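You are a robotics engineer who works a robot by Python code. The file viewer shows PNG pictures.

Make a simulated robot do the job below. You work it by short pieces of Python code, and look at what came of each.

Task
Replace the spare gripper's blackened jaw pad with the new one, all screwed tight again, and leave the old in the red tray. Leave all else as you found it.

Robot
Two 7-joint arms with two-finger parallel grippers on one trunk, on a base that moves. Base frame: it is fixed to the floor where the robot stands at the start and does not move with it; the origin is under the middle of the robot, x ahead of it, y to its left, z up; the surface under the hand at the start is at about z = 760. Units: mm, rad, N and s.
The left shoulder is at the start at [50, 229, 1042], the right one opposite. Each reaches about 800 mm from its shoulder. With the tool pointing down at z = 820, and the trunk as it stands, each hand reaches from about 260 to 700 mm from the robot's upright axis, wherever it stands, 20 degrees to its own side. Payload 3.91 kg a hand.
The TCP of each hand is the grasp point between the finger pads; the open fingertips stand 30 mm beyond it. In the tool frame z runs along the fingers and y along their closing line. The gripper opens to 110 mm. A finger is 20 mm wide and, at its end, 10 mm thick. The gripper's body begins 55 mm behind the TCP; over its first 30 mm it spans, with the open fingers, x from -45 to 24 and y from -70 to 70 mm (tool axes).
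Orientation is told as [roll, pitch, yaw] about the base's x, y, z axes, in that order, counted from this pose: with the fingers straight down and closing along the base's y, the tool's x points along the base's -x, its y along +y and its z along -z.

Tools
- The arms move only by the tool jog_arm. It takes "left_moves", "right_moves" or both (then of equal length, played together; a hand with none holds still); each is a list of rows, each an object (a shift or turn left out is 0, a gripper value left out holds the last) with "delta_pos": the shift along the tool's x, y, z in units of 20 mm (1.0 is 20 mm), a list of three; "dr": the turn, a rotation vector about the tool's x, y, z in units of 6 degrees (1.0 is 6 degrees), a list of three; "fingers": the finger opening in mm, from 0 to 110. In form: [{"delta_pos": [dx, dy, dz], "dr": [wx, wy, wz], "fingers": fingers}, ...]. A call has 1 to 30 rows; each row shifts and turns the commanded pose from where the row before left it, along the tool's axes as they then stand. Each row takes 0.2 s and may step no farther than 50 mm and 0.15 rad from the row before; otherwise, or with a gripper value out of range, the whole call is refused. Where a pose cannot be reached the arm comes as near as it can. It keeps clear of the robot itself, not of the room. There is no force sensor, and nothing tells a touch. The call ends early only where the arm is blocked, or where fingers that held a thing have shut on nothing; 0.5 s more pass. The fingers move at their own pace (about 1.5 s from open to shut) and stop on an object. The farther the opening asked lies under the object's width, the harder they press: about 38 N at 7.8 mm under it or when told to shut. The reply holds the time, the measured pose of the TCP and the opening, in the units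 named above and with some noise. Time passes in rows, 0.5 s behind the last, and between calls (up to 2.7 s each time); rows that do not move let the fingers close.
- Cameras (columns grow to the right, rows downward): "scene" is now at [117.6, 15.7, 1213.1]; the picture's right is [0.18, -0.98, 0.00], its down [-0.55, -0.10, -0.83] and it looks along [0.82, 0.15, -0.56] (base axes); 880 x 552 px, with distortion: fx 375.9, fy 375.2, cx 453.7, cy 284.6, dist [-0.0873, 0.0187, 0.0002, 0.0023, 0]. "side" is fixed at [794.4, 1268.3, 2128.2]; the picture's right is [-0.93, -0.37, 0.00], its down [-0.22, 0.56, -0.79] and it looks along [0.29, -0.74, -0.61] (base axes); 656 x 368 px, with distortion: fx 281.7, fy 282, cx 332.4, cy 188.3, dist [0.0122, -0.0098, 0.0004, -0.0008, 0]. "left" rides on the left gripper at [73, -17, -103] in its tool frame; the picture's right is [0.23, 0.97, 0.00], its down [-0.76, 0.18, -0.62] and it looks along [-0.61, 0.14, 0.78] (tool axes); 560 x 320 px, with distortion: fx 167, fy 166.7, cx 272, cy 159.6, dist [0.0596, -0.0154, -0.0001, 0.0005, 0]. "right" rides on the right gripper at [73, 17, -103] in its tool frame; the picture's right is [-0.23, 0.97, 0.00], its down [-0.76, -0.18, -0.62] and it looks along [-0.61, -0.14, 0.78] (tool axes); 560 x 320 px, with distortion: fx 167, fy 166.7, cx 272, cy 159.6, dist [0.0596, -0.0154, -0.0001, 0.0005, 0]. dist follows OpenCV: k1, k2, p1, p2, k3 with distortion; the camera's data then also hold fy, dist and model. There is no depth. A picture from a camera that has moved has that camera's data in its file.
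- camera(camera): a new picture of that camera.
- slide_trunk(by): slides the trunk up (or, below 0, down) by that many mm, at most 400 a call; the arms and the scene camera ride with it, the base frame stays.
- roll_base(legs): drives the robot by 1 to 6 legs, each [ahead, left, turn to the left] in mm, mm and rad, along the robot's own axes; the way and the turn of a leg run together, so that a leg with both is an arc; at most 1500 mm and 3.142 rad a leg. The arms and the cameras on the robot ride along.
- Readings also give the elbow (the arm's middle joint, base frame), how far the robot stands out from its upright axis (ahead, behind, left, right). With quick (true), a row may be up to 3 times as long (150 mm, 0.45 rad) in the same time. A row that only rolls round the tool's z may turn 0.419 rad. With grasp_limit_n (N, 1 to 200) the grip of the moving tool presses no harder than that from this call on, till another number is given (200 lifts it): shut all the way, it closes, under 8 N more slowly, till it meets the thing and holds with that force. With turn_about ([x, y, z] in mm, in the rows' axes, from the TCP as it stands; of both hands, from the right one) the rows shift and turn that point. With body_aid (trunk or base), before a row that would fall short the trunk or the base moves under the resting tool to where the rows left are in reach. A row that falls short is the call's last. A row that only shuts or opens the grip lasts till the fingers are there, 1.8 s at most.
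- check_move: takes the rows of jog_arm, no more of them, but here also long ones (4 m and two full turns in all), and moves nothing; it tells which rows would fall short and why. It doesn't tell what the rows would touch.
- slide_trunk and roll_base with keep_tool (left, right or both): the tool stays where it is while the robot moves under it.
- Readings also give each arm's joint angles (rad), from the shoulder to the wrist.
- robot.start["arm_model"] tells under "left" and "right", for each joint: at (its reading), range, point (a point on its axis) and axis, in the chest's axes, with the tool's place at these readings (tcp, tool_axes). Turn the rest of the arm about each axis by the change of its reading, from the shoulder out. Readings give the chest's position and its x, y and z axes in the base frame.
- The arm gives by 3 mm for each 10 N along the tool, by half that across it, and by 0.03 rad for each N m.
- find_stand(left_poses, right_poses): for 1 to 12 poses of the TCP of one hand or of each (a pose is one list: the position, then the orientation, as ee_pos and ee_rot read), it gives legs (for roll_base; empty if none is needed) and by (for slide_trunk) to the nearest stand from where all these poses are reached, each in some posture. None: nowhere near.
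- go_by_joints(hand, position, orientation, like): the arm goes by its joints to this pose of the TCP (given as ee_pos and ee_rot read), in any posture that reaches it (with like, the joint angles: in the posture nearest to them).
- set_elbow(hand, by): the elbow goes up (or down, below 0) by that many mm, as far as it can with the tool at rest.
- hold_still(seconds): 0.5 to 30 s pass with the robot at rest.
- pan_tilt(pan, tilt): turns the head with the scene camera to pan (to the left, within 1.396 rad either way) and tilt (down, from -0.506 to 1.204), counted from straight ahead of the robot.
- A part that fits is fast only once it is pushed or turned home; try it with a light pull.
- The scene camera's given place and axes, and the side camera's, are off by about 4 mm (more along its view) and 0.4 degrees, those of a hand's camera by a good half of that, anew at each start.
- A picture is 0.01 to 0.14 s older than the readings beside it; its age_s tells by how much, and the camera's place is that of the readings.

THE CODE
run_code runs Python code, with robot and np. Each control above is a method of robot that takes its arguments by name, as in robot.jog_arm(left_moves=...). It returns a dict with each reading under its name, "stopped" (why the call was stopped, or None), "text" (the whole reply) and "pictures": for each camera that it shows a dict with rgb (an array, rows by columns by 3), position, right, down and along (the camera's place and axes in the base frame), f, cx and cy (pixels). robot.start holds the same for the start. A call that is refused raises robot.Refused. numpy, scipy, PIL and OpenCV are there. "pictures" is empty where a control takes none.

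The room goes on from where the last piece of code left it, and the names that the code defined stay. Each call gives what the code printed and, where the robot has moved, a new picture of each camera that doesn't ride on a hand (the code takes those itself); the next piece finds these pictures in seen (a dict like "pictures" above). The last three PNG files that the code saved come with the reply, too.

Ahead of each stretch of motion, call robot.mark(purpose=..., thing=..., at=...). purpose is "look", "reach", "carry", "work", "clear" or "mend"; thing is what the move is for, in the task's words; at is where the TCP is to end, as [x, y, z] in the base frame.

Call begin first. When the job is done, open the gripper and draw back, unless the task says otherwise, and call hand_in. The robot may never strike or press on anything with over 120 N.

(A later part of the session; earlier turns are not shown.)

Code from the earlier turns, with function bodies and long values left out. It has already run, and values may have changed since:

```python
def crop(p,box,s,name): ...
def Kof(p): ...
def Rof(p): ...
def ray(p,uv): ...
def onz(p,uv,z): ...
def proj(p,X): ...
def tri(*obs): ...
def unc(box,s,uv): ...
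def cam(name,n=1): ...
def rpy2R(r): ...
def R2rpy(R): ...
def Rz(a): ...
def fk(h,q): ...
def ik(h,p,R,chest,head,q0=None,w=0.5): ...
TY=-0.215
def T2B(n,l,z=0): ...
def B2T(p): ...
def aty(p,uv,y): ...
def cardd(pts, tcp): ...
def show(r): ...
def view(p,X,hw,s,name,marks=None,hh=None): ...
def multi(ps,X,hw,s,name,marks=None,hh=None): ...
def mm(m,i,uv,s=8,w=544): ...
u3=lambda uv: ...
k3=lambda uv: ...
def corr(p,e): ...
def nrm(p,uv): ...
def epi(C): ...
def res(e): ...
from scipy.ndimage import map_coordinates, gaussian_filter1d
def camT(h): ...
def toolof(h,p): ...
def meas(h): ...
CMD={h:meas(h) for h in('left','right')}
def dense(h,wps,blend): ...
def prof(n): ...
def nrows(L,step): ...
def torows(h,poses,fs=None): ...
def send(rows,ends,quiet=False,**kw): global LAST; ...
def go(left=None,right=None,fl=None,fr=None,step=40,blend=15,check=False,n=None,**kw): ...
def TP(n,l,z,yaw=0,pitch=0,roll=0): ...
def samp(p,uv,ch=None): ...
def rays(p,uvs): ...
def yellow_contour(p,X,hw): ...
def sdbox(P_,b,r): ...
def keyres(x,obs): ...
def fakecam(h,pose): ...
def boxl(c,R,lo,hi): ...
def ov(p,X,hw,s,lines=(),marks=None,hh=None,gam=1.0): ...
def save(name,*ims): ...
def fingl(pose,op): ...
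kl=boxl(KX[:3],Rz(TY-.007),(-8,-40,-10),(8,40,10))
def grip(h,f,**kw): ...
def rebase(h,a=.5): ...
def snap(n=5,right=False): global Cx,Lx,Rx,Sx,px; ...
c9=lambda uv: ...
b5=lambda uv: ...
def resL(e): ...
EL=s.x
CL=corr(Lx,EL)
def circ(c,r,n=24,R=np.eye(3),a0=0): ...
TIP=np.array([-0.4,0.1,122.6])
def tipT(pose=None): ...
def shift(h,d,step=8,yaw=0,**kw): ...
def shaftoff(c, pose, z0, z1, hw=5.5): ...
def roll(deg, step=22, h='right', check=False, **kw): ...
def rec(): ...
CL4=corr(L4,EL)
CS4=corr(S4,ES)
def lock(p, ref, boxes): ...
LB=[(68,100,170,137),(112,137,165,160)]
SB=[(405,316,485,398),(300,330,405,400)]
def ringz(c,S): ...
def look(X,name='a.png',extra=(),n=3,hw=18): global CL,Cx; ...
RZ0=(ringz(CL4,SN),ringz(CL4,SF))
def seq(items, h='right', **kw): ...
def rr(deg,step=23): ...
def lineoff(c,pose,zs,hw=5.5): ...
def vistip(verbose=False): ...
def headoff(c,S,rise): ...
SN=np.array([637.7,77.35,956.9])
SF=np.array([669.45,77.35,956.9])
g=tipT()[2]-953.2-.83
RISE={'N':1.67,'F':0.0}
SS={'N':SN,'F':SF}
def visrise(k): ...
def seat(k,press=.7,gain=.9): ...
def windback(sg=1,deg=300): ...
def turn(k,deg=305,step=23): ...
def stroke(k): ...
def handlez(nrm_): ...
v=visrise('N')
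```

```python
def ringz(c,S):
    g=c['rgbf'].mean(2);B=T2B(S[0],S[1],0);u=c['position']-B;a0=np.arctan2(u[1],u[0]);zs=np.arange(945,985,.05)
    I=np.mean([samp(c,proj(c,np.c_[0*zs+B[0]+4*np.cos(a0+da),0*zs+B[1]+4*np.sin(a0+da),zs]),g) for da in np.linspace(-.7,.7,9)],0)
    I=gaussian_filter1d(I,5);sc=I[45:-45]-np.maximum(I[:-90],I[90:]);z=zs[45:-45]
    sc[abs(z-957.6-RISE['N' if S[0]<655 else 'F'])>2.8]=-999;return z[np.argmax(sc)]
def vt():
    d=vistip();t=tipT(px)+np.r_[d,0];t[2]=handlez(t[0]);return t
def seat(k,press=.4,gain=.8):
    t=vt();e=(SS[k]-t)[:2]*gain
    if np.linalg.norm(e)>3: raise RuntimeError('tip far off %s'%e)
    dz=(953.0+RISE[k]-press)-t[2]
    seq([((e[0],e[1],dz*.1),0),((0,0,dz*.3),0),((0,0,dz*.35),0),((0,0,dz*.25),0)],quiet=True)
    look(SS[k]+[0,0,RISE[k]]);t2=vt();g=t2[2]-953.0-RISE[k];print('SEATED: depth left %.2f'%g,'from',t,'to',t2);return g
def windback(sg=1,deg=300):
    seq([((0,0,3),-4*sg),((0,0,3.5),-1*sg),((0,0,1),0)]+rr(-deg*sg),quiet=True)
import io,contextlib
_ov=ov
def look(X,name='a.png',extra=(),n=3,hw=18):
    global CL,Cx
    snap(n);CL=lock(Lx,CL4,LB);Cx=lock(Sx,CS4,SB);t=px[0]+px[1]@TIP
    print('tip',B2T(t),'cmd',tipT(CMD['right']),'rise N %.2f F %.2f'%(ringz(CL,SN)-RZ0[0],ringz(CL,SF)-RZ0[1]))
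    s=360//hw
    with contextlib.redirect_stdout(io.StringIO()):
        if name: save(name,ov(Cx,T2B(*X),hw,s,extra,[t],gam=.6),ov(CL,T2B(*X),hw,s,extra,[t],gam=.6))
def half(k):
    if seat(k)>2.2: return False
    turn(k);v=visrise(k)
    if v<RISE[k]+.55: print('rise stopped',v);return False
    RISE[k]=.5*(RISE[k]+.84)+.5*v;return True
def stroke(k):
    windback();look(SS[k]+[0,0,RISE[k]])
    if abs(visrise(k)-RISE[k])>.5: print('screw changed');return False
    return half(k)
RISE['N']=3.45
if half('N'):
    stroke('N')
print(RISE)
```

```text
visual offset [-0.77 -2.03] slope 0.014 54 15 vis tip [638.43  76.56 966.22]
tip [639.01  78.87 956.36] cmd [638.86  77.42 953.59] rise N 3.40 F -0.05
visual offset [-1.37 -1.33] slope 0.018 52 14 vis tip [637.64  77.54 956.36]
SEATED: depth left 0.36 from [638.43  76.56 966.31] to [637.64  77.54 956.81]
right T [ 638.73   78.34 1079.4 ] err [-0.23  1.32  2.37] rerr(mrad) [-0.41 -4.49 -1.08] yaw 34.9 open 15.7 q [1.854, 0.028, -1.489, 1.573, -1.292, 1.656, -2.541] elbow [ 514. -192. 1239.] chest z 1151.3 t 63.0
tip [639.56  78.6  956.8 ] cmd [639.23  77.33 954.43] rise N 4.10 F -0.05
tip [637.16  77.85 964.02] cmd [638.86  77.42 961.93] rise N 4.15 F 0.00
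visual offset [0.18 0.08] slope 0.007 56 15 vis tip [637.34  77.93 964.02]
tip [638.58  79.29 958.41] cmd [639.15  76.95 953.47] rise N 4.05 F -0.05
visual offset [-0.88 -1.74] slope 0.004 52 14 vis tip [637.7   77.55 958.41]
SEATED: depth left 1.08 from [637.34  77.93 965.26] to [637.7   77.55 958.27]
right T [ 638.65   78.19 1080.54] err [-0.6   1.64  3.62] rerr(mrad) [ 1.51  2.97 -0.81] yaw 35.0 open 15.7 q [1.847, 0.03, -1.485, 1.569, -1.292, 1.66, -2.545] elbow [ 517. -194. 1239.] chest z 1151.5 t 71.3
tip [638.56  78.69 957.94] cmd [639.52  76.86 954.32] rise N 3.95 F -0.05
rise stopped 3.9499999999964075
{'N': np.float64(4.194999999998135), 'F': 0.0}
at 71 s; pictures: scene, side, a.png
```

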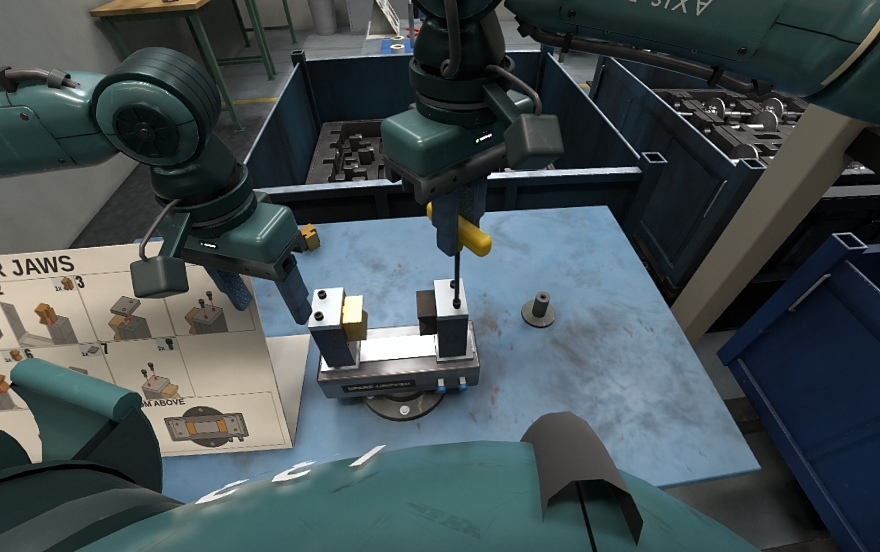

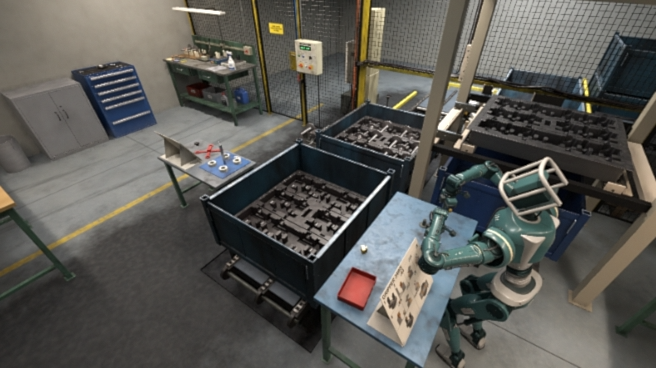

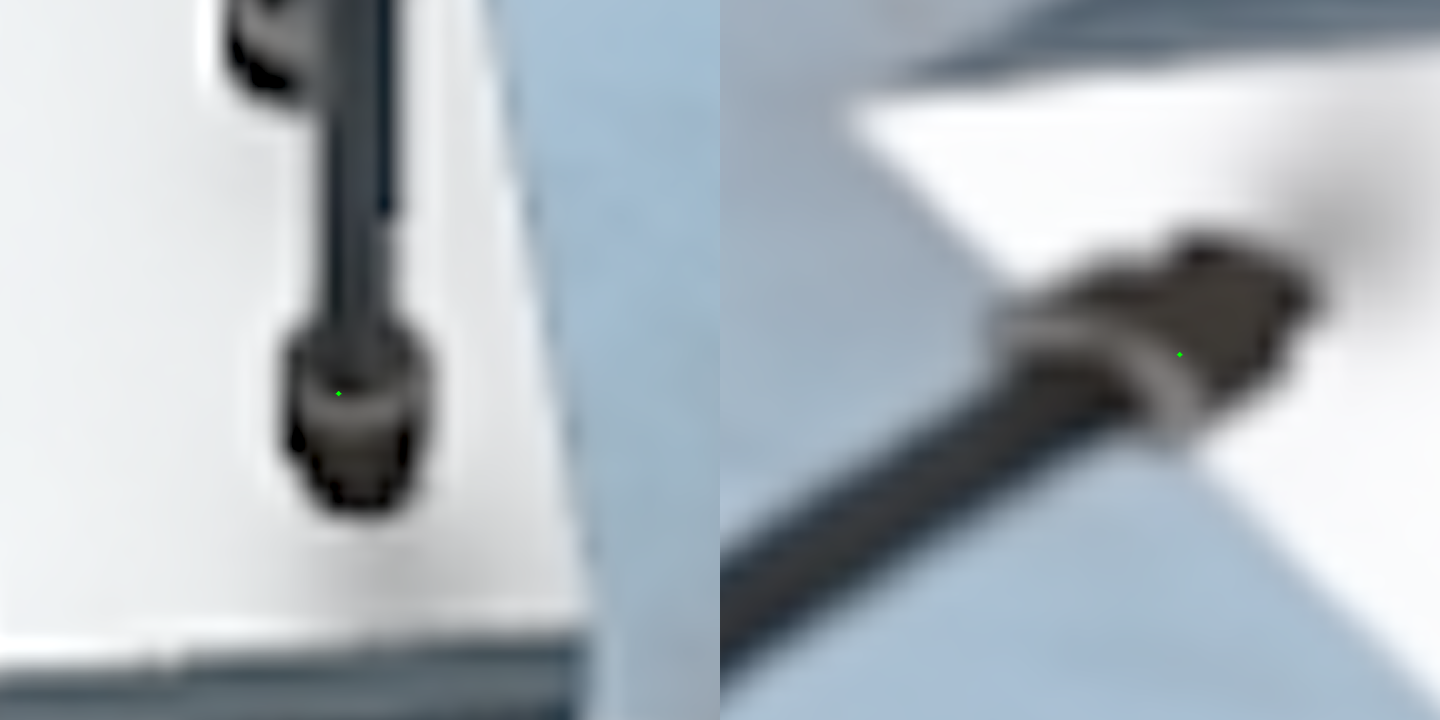

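```python
RISE['N']=4.0
robot.mark(purpose='work',thing='far screw: seat the hex key and unscrew',at=[float(x) for x in T2B(669.5,77.3,1076)])
r=seq([((0,0,3),-4),((0,0,5),-1),((5,0,1),-8),((16,0,-1),-8),((10.5,0,-3),-8)]+rr(-276))
look(SF,hw=30);print(vt())
```

```text
right T [ 669.37   77.46 1085.08] err [-1.38  0.91  3.16] rerr(mrad) [ 2.85  1.76 -3.26] yaw 89.8 open 15.7 q [2.388, -0.159, -2.143, 1.417, -0.578, 1.211, 2.342] elbow [ 456. -113. 1366.] chest z 1151.7 t 75.6
tip [669.06  78.21 962.48] cmd [670.65  76.95 959.32] rise N 4.00 F -0.05
visual offset [ 0.11 -0.85] slope 0.005 67 15 vis tip [669.17  77.36 962.48]
[669.17  77.36 962.82]
at 76 s; pictures: scene, side, a.png
```

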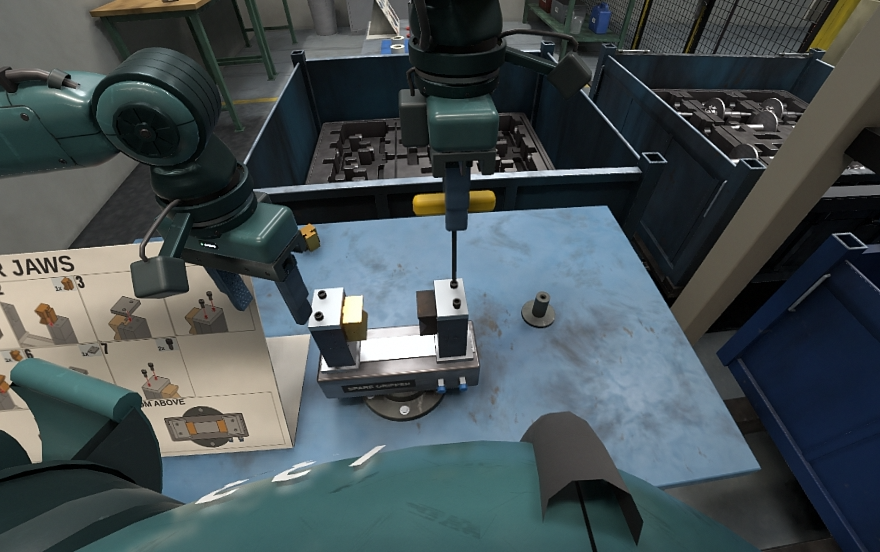

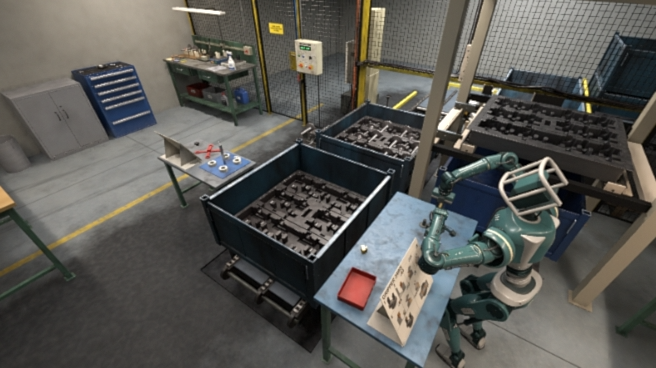

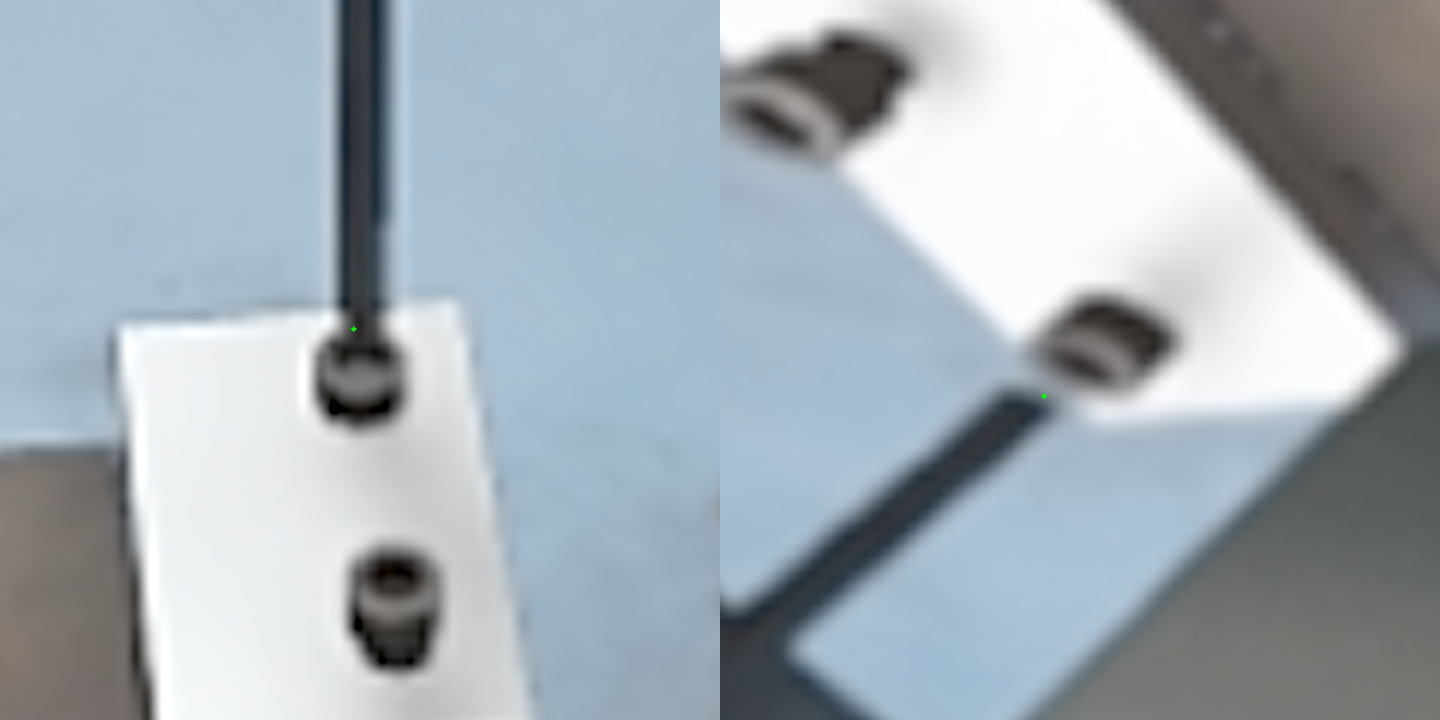

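```python
g=seat('F',press=.2)
if g<2.2:
    r=seq([((0,0,a/360),a) for a in [4,7,9,10,10,12,16,20]+[22]*8+[20,14,7]]);look(SF);v=visrise('F')
    if v>.5:
        RISE['F']=.83
        for i in range(3):
            if not stroke('F'): break
print(RISE)
```

```text
visual offset [ 0.11 -0.85] slope 0.005 67 15 vis tip [669.17  77.36 962.48]
tip [670.31  78.29 953.43] cmd [670.88  76.94 949.3 ] rise N 4.00 F 0.15
visual offset [-1.02 -0.8 ] slope 0.004 62 12 vis tip [669.3   77.49 953.43]
SEATED: depth left 1.90 from [669.17  77.36 962.82] to [669.3   77.49 954.9 ]
right T [ 669.6    77.88 1076.99] err [-1.38  1.34  4.24] rerr(mrad) [-0.61 -0.11 -1.17] yaw 34.9 open 15.7 q [1.836, -0.019, -1.506, 1.426, -1.318, 1.665, -2.641] elbow [ 519. -178. 1232.] chest z 1151.6 t 80.8
tip [669.88  78.12 954.39] cmd [671.25  76.85 950.15] rise N 3.85 F 0.75
tip [669.27  78.34 959.5 ] cmd [670.88  76.94 957.65] rise N 4.00 F 0.90
visual offset [ 0.35 -1.63] slope 0.008 67 15 vis tip [669.62  76.71 959.5 ]
tip [671.05  78.72 955.1 ] cmd [670.74  77.45 950.56] rise N 3.95 F 0.85
visual offset [-1.49 -1.24] slope 0.007 64 13 vis tip [669.56  77.48 955.1 ]
SEATED: depth left 1.72 from [669.62  76.71 960.52] to [669.56  77.48 955.55]
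right T [ 670.16   78.74 1077.22] err [-0.69  1.68  3.21] rerr(mrad) [ 1.08 -1.3  -6.92] yaw 34.6 open 15.7 q [1.843, -0.019, -1.508, 1.426, -1.311, 1.665, -2.637] elbow [ 519. -180. 1234.] chest z 1150.4 t 89.3
tip [670.59  79.18 954.62] cmd [671.11  77.36 951.41] rise N 3.90 F 1.70
tip [669.7   79.32 961.11] cmd [670.74  77.45 958.91] rise N 4.00 F 1.70
visual offset [ 0.03 -1.21] slope 0.008 67 15 vis tip [669.72  78.11 961.11]
tip [670.89  78.   955.54] cmd [670.52  76.85 950.63] rise N 3.95 F 1.75
visual offset [-1.38 -0.61] slope 0.002 63 13 vis tip [669.51  77.39 955.54]
SEATED: depth left 1.93 from [669.72  78.11 962.56] to [669.51  77.39 956.62]
right T [ 670.27   77.27 1079.68] err [-0.35  0.82  5.6 ] rerr(mrad) [ 4.55 -2.23 -1.3 ] yaw 34.9 open 15.7 q [1.833, -0.016, -1.496, 1.433, -1.323, 1.67, -2.637] elbow [ 517. -180. 1234.] chest z 1150.9 t 97.7
tip [670.82  78.14 957.09] cmd [670.89  76.76 951.48] rise N 3.95 F 2.50
tip [669.61  78.87 962.57] cmd [670.52  76.85 958.98] rise N 4.00 F 2.60
visual offset [-0.59 -1.02] slope 0.001 67 15 vis tip [669.02  77.85 962.57]
tip [670.92  77.57 957.06] cmd [670.87  76.45 951.09] rise N 3.95 F 2.50
visual offset [-1.54 -0.2 ] slope 0.001 64 14 vis tip [669.38  77.37 957.06]
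SEATED: depth left 1.60 from [669.02  77.85 963.  ] to [669.38  77.37 957.12]
right T [ 670.2    77.79 1080.04] err [-0.77  1.74  5.5 ] rerr(mrad) [ 4.67 -0.21 -4.42] yaw 34.7 open 15.7 q [1.836, -0.016, -1.497, 1.429, -1.316, 1.669, -2.637] elbow [ 520. -180. 1235.] chest z 1150.8 t 106.1
tip [670.5   78.68 957.45] cmd [671.24  76.36 951.94] rise N 3.85 F 3.35
{'N': 4.0, 'F': np.float64(3.351249999997715)}
at 106 s; pictures: scene, side, a.png
```

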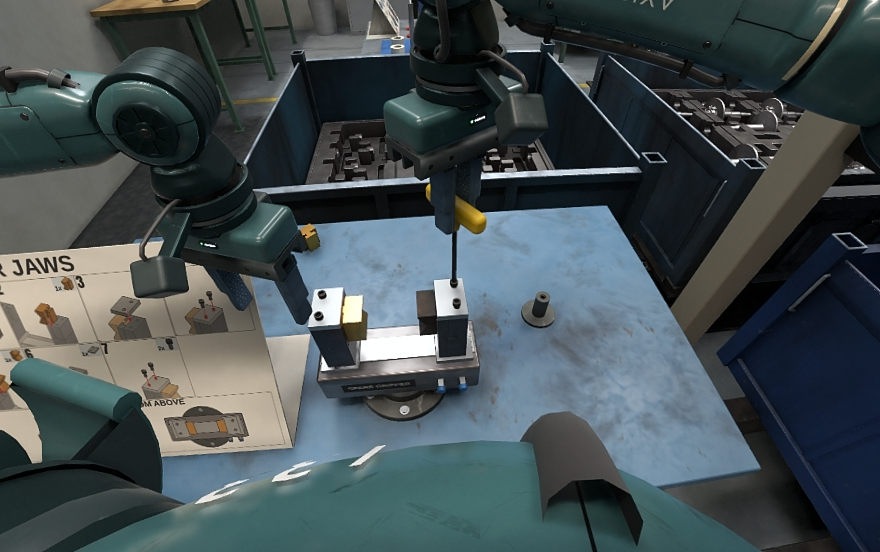

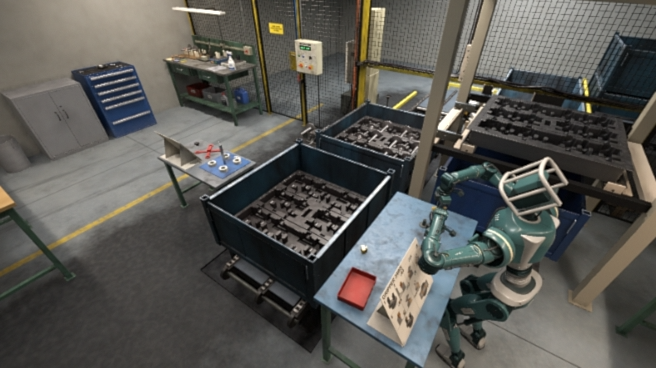

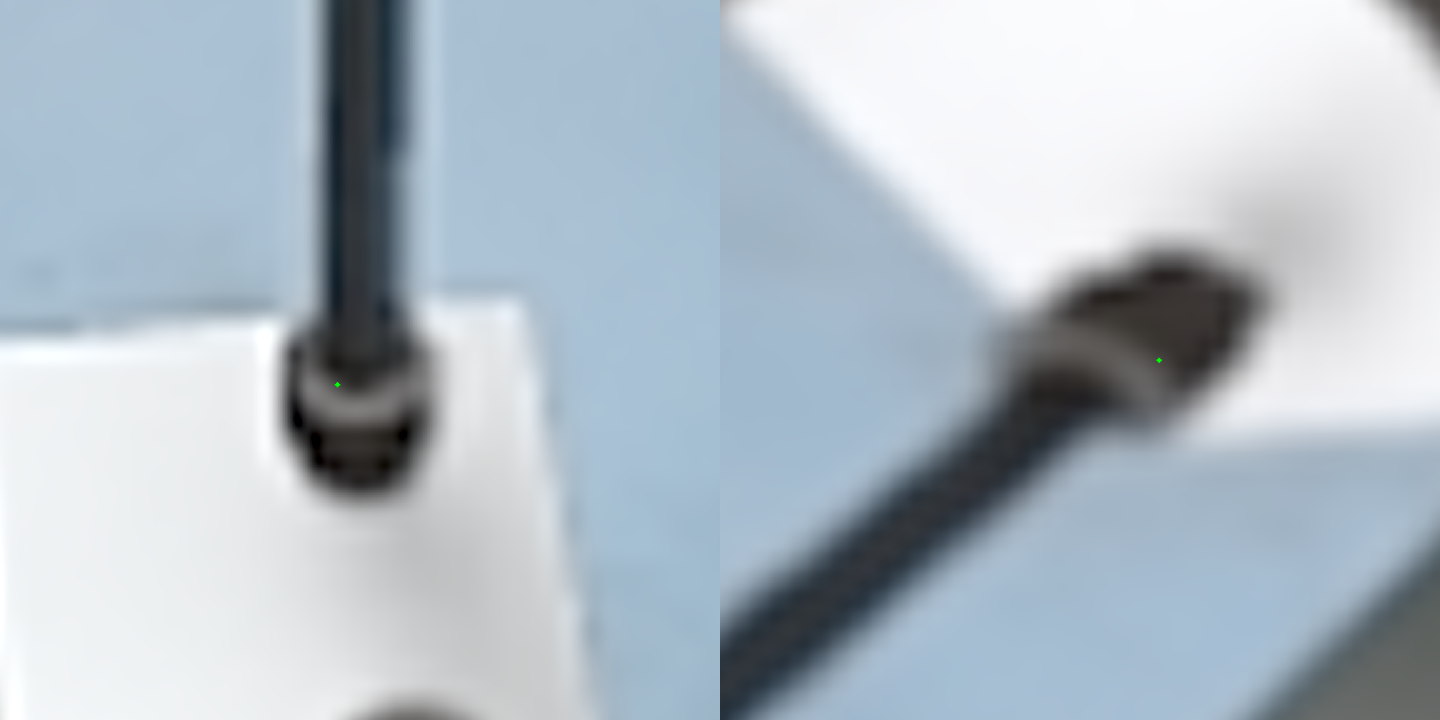

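```python
ZB=954.5
def seat(k,press=.6,gain=.6):
    t=vt();e=(SS[k]+[0,.08,0]-t)[:2]
    if np.linalg.norm(e)>3.5: raise RuntimeError('tip far off %s'%e)
    e=e*(gain if np.linalg.norm(e)<1.2 else .9)
    dz=(ZB+RISE[k]-press)-t[2]
    seq([((e[0],e[1],dz*.1),0),((0,0,dz*.3),0),((0,0,dz*.35),0),((0,0,dz*.25),0)],quiet=True)
    look(SS[k]+[0,0,RISE[k]]);t2=vt();g=t2[2]-ZB-RISE[k];print('SEATED: depth left %.2f'%g,'from',t,'to',t2);return g
windback();look(SF+[0,0,3.3])
if seat('F')<1.5: turn('F')
```

```text
tip [671.33  76.84 963.23] cmd [670.87  76.45 959.44] rise N 4.00 F 3.35
visual offset [-1.74 -0.46] slope 0.001 67 15 vis tip [669.59  76.38 963.23]
tip [671.77  78.37 956.51] cmd [670.79  77.08 952.78] rise N 4.00 F 3.40
visual offset [-2.12 -1.01] slope 0.000 63 13 vis tip [669.64  77.36 956.51]
SEATED: depth left 0.51 from [669.59  76.38 963.91] to [669.64  77.36 958.37]
right T [ 669.39   77.29 1080.65] err [-1.5   0.61  4.42] rerr(mrad) [ 0.35 -0.61 -9.51] yaw 34.5 open 15.7 q [1.841, -0.017, -1.497, 1.428, -1.314, 1.672, -2.634] elbow [ 520. -181. 1234.] chest z 1150.6 t 114.6
tip [669.74  77.64 958.05] cmd [671.16  76.99 953.63] rise N 4.00 F 4.15
at 115 s; pictures: scene, side, a.png
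```

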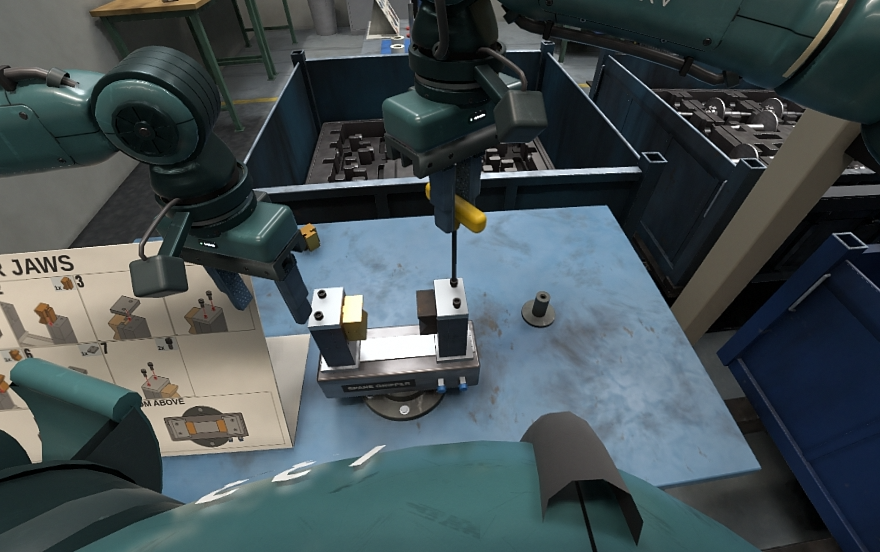

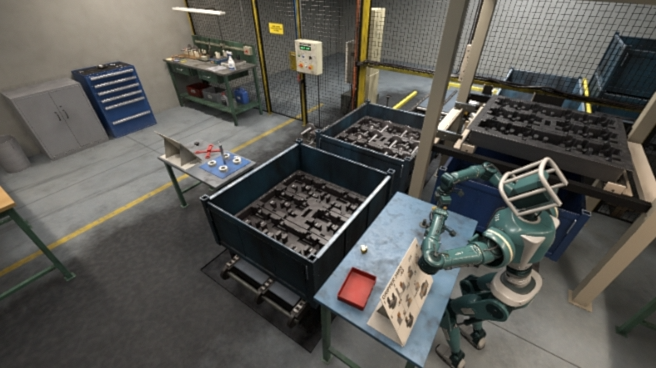

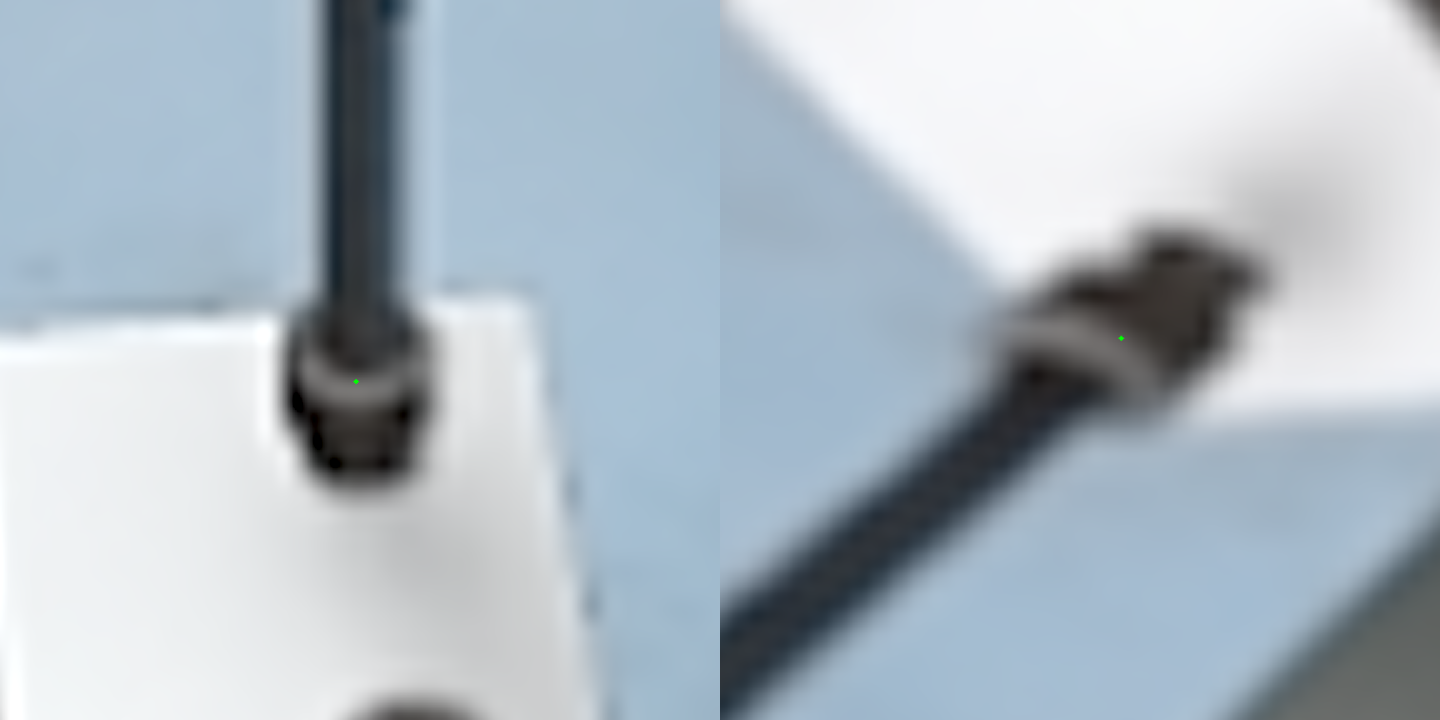

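```python
RISE['F']=4.15
windback();look(SF+[0,0,4])
if seat('F')<1.5: turn('F',180)
```

```text
tip [671.17  79.12 964.85] cmd [670.79  77.08 961.13] rise N 4.05 F 4.10
visual offset [-2.07 -0.91] slope 0.002 67 15 vis tip [669.1   78.21 964.85]
tip [670.61  77.29 958.19] cmd [671.    76.62 952.88] rise N 4.00 F 4.20
visual offset [-1.09 -0.09] slope 0.000 63 14 vis tip [669.52  77.2  958.19]
SEATED: depth left 0.24 from [669.1   78.21 966.3 ] to [669.52  77.2  958.89]
right T [ 669.39   77.64 1080.04] err [-1.71  1.42  4.06] rerr(mrad) [ 4.01 -3.8  -5.23] yaw -90.3 open 15.7 q [2.002, -0.019, -1.689, 1.428, -1.127, 1.511, -0.513] elbow [ 503. -174. 1276.] chest z 1152.7 t 122.3
tip [669.95  77.73 957.44] cmd [671.2   75.82 953.38] rise N 4.00 F 4.25
at 122 s; pictures: scene, side, a.png
```

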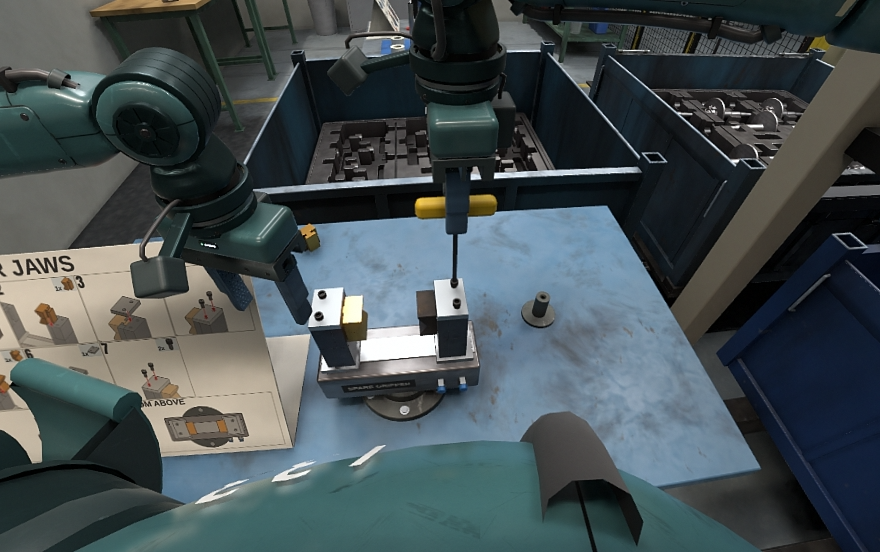

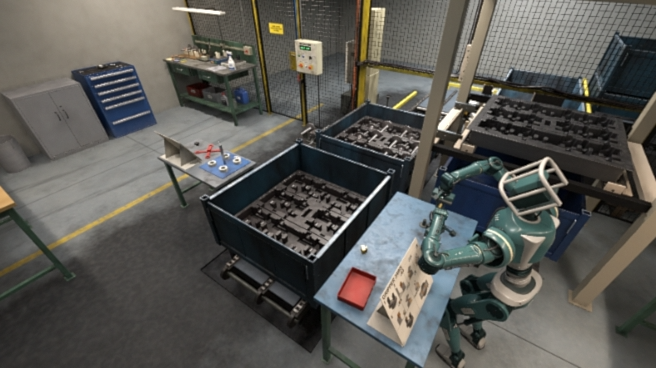

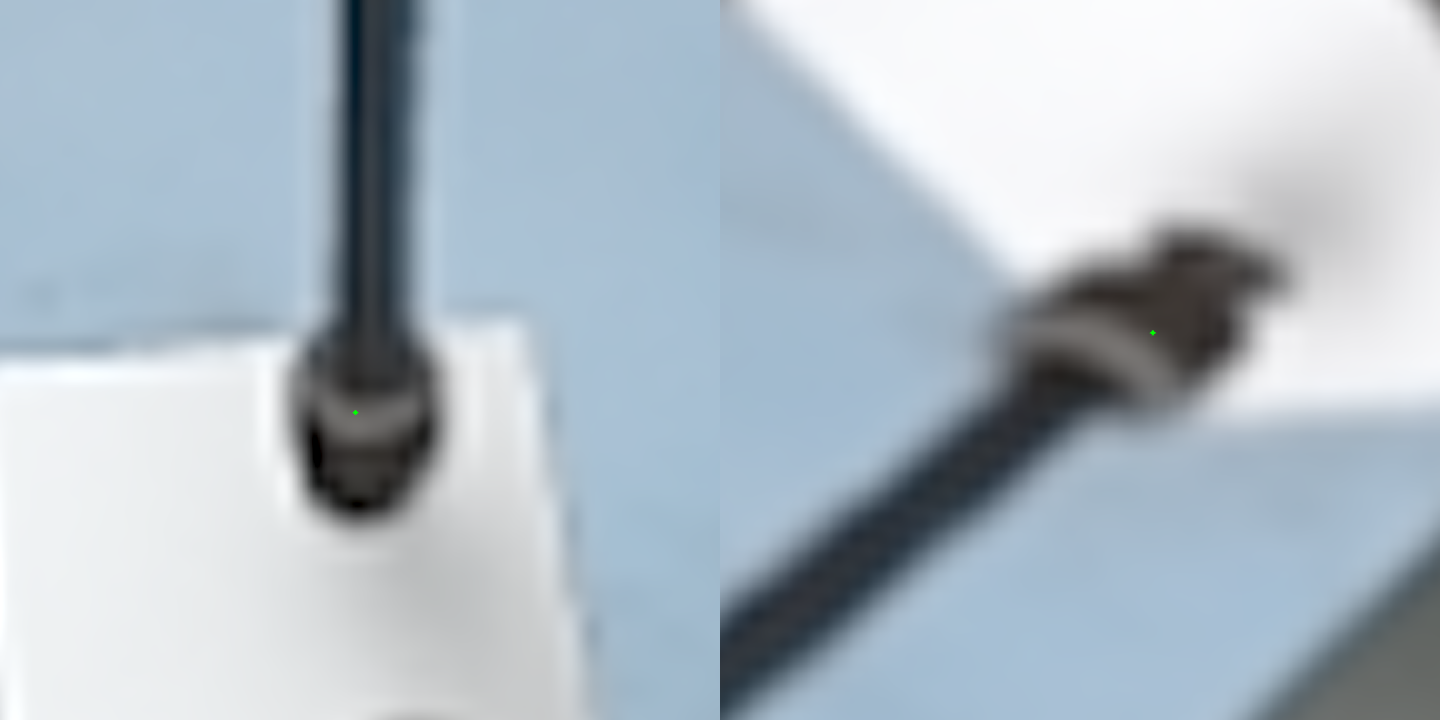

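```python
def nudgecmd(h,d): CMD[h]=(CMD[h][0]+T2B(*d),CMD[h][1])
nudgecmd('right',(-1.4,.5,3.8))
robot.mark(purpose='carry',thing='hex key back to its stand',at=[float(x) for x in T2B(753.2,-83.8,888)])
c=B2T(CMD['right'][0])
r=go(right=[TP(c[0],c[1],c[2]+22,-90),TP(700,10,c[2]+18,-90),TP(753.2,-83.5,1010,-90.4),TP(753.2,-83.5,941,-90.4)],step=30,blend=6)
look(SF+[0,0,4],hw=30)
Rx=cam('right',4);H=T2B(753.2,-83.9,808.8);t=px[0]+px[1]@TIP
save('b.png',ov(Cx,H,18,20,circ(H,4)+circ(H,12),[t],gam=.6),ov(Rx,H,24,15,circ(H,4)+circ(H,12),[t],gam=.6))
```

```text
right T [751.94 -84.66 942.73] err [-1.26 -1.16  1.73] rerr(mrad) [ -2.26   3.65 -12.86] yaw -91.1 open 15.7 q [1.716, 0.185, -1.873, 1.227, -1.34, 1.368, -0.913] elbow [ 508. -243. 1192.] chest z 1151.5 t 125.1
tip [751.59 -85.34 820.13] cmd [753.3 -83.9 818.4] rise N 4.00 F 4.20
origin (525, 278) scale 20 w 720
origin (249, 70) scale 15 w 720
at 125 s; pictures: scene, side, a.png, b.png
```

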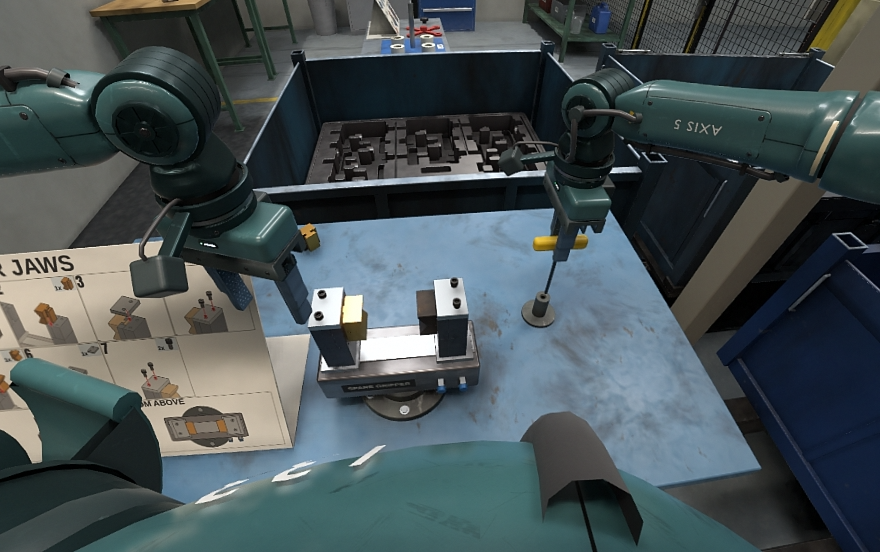

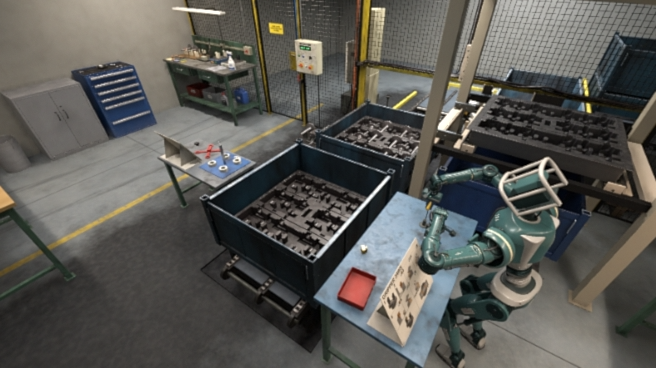

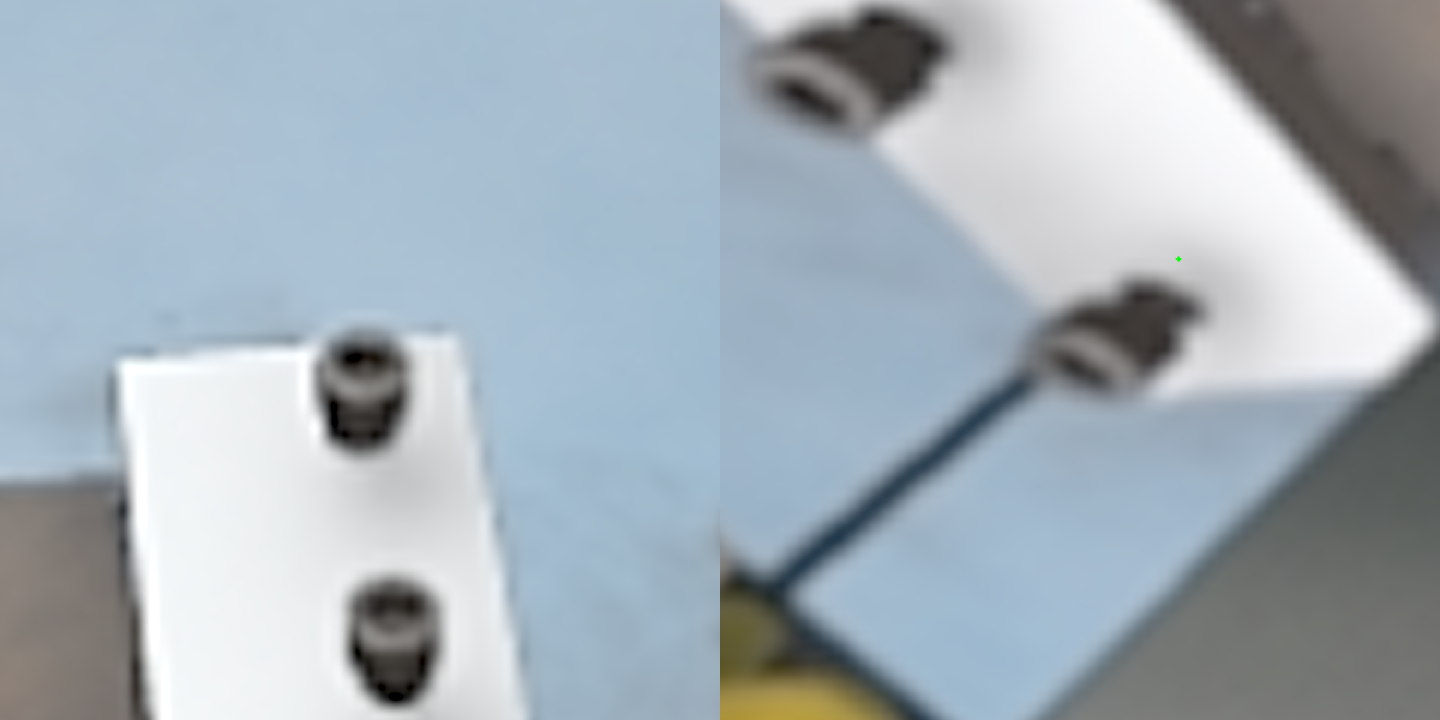

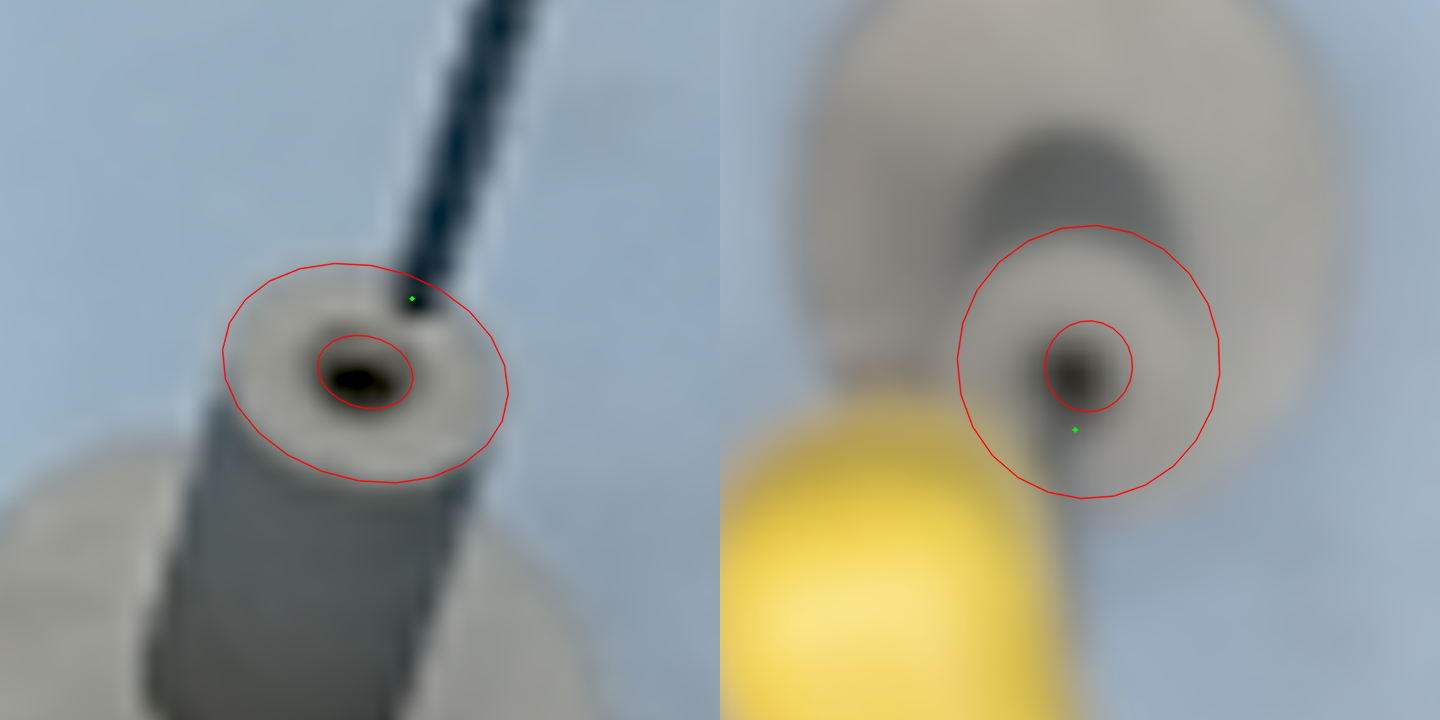

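```python
r=seq([((1.0,1.9,-2),.5),((0,0,-6),0),((0,0,-6),0),((0,0,-6),0)])
z=tipT()[2];print(z)
if z<803:
    r=seq([((0,0,-8),0),((0,0,-12),0),((0,0,-10),0),((0,0,-4.5),0)])
look(SF+[0,0,4],None)
save('b.png',ov(Cx,H+[0,0,30],45,9,circ(H,4)+circ(H,12)+kl,gam=.6))
```

```text
right T [754.79 -82.85 921.66] err [ 0.59 -1.25  0.66] rerr(mrad) [ -4.3    2.68 -12.39] yaw -90.6 open 15.7 q [1.681, 0.171, -1.887, 1.211, -1.361, 1.339, -0.92] elbow [ 507. -240. 1181.] chest z 1151.5 t 126.2
799.0647177857983
right T [753.86 -83.12 887.33] err [-0.34 -1.52  0.83] rerr(mrad) [ -4.46   0.25 -12.5 ] yaw -90.6 open 15.7 q [1.639, 0.157, -1.939, 1.19, -1.372, 1.271, -0.925] elbow [ 508. -237. 1163.] chest z 1150.1 t 127.3
tip [753.92 -84.06 764.73] cmd [754.3 -82.  763.9] rise N 4.00 F 4.25
origin (501, 239) scale 9 w 810
at 127 s; pictures: scene, side, b.png
```

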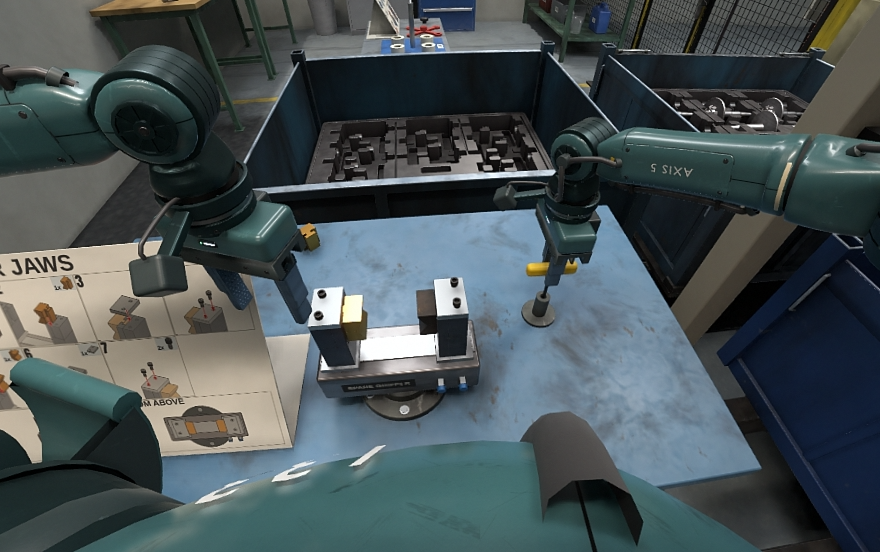

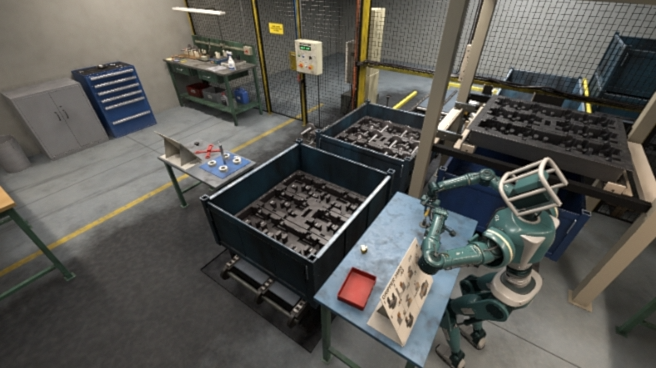

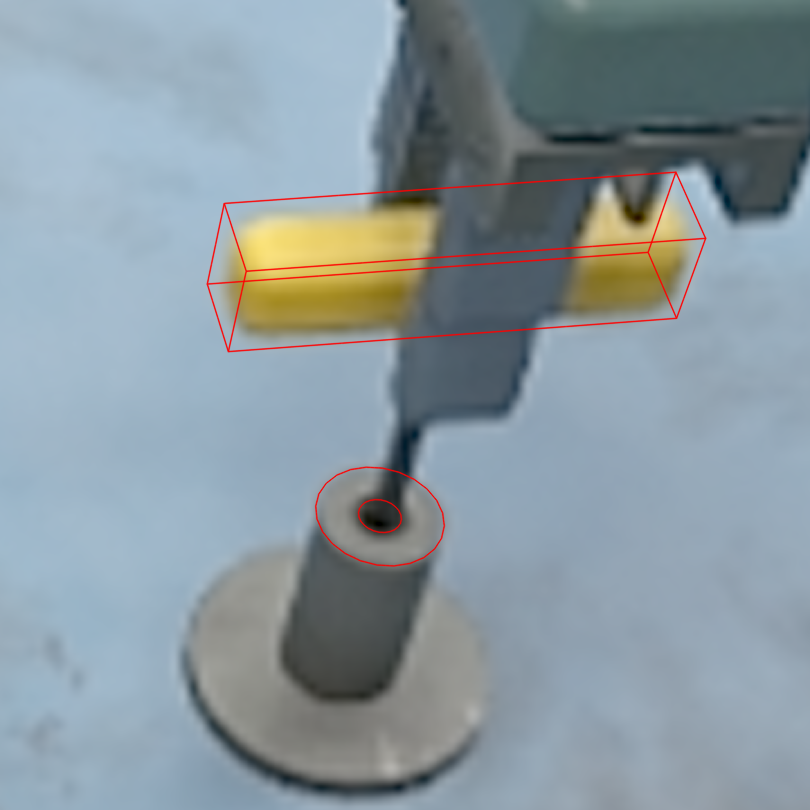

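```python
look(SF+[0,0,4],None,n=6);S_loose,L_loose=Cx,CL
KEYCMD=CMD['right']
robot.mark(purpose='clear',thing='hex key',at=[float(x) for x in T2B(754,-82,935)])
r=grip('right',36,quiet=True)
robot.mark(purpose='reach',thing='cap plate with its loose screws',at=[float(x) for x in T2B(653.6,83.2,975)])
r=go(right=[TP(754.2,-81.6,940,-90),TP(725,-30,1015,-125),TP(662,70,1020,-172),TP(653.6,83.2,990,-179.7)],fr=54,step=42,blend=12)
def both(X,hw=45,lines=(),marks=None,name='a.png',n=4,gam=.65):
    global Cx,CL,Rx,px
    snap(n,right=True);CL=corr(Lx,EL);Cx=lock(Sx,CS4,[(300,345,420,400)]);s=380//hw
    save(name,ov(Cx,X,hw,s,lines(px) if callable(lines) else lines,marks,gam=gam),ov(CL,X,hw,s,lines(px) if callable(lines) else lines,marks,gam=gam))
PC=T2B(653.6,83.2,951.1);pll=boxl(PC,Rz(TY),(-28,-18,-8),(28,18,0))
both(PC+[0,0,8],lines=lambda p:fingl(p,54)+pll)
save('b.png',ov(Rx,PC,70,6,fingl(px,54)+pll,gam=.7))
```

```text
tip [753.92 -84.06 764.73] cmd [754.3 -82.  763.9] rise N 4.00 F 4.25
right T [652.88  85.49 990.66] err [-0.72  2.29  0.66] rerr(mrad) [-2.74  1.43 -6.65] yaw 179.9 open 54.2 q [1.997, -0.063, -1.923, 1.56, -1.114, 1.232, 1.112] elbow [ 510. -163. 1274.] chest z 1153.2 t 131.9
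origin (405, 247) scale 8 w 720
origin (51, 113) scale 8 w 720
origin (204, 57) scale 6 w 840
at 132 s; pictures: scene, side, a.png, b.png
```

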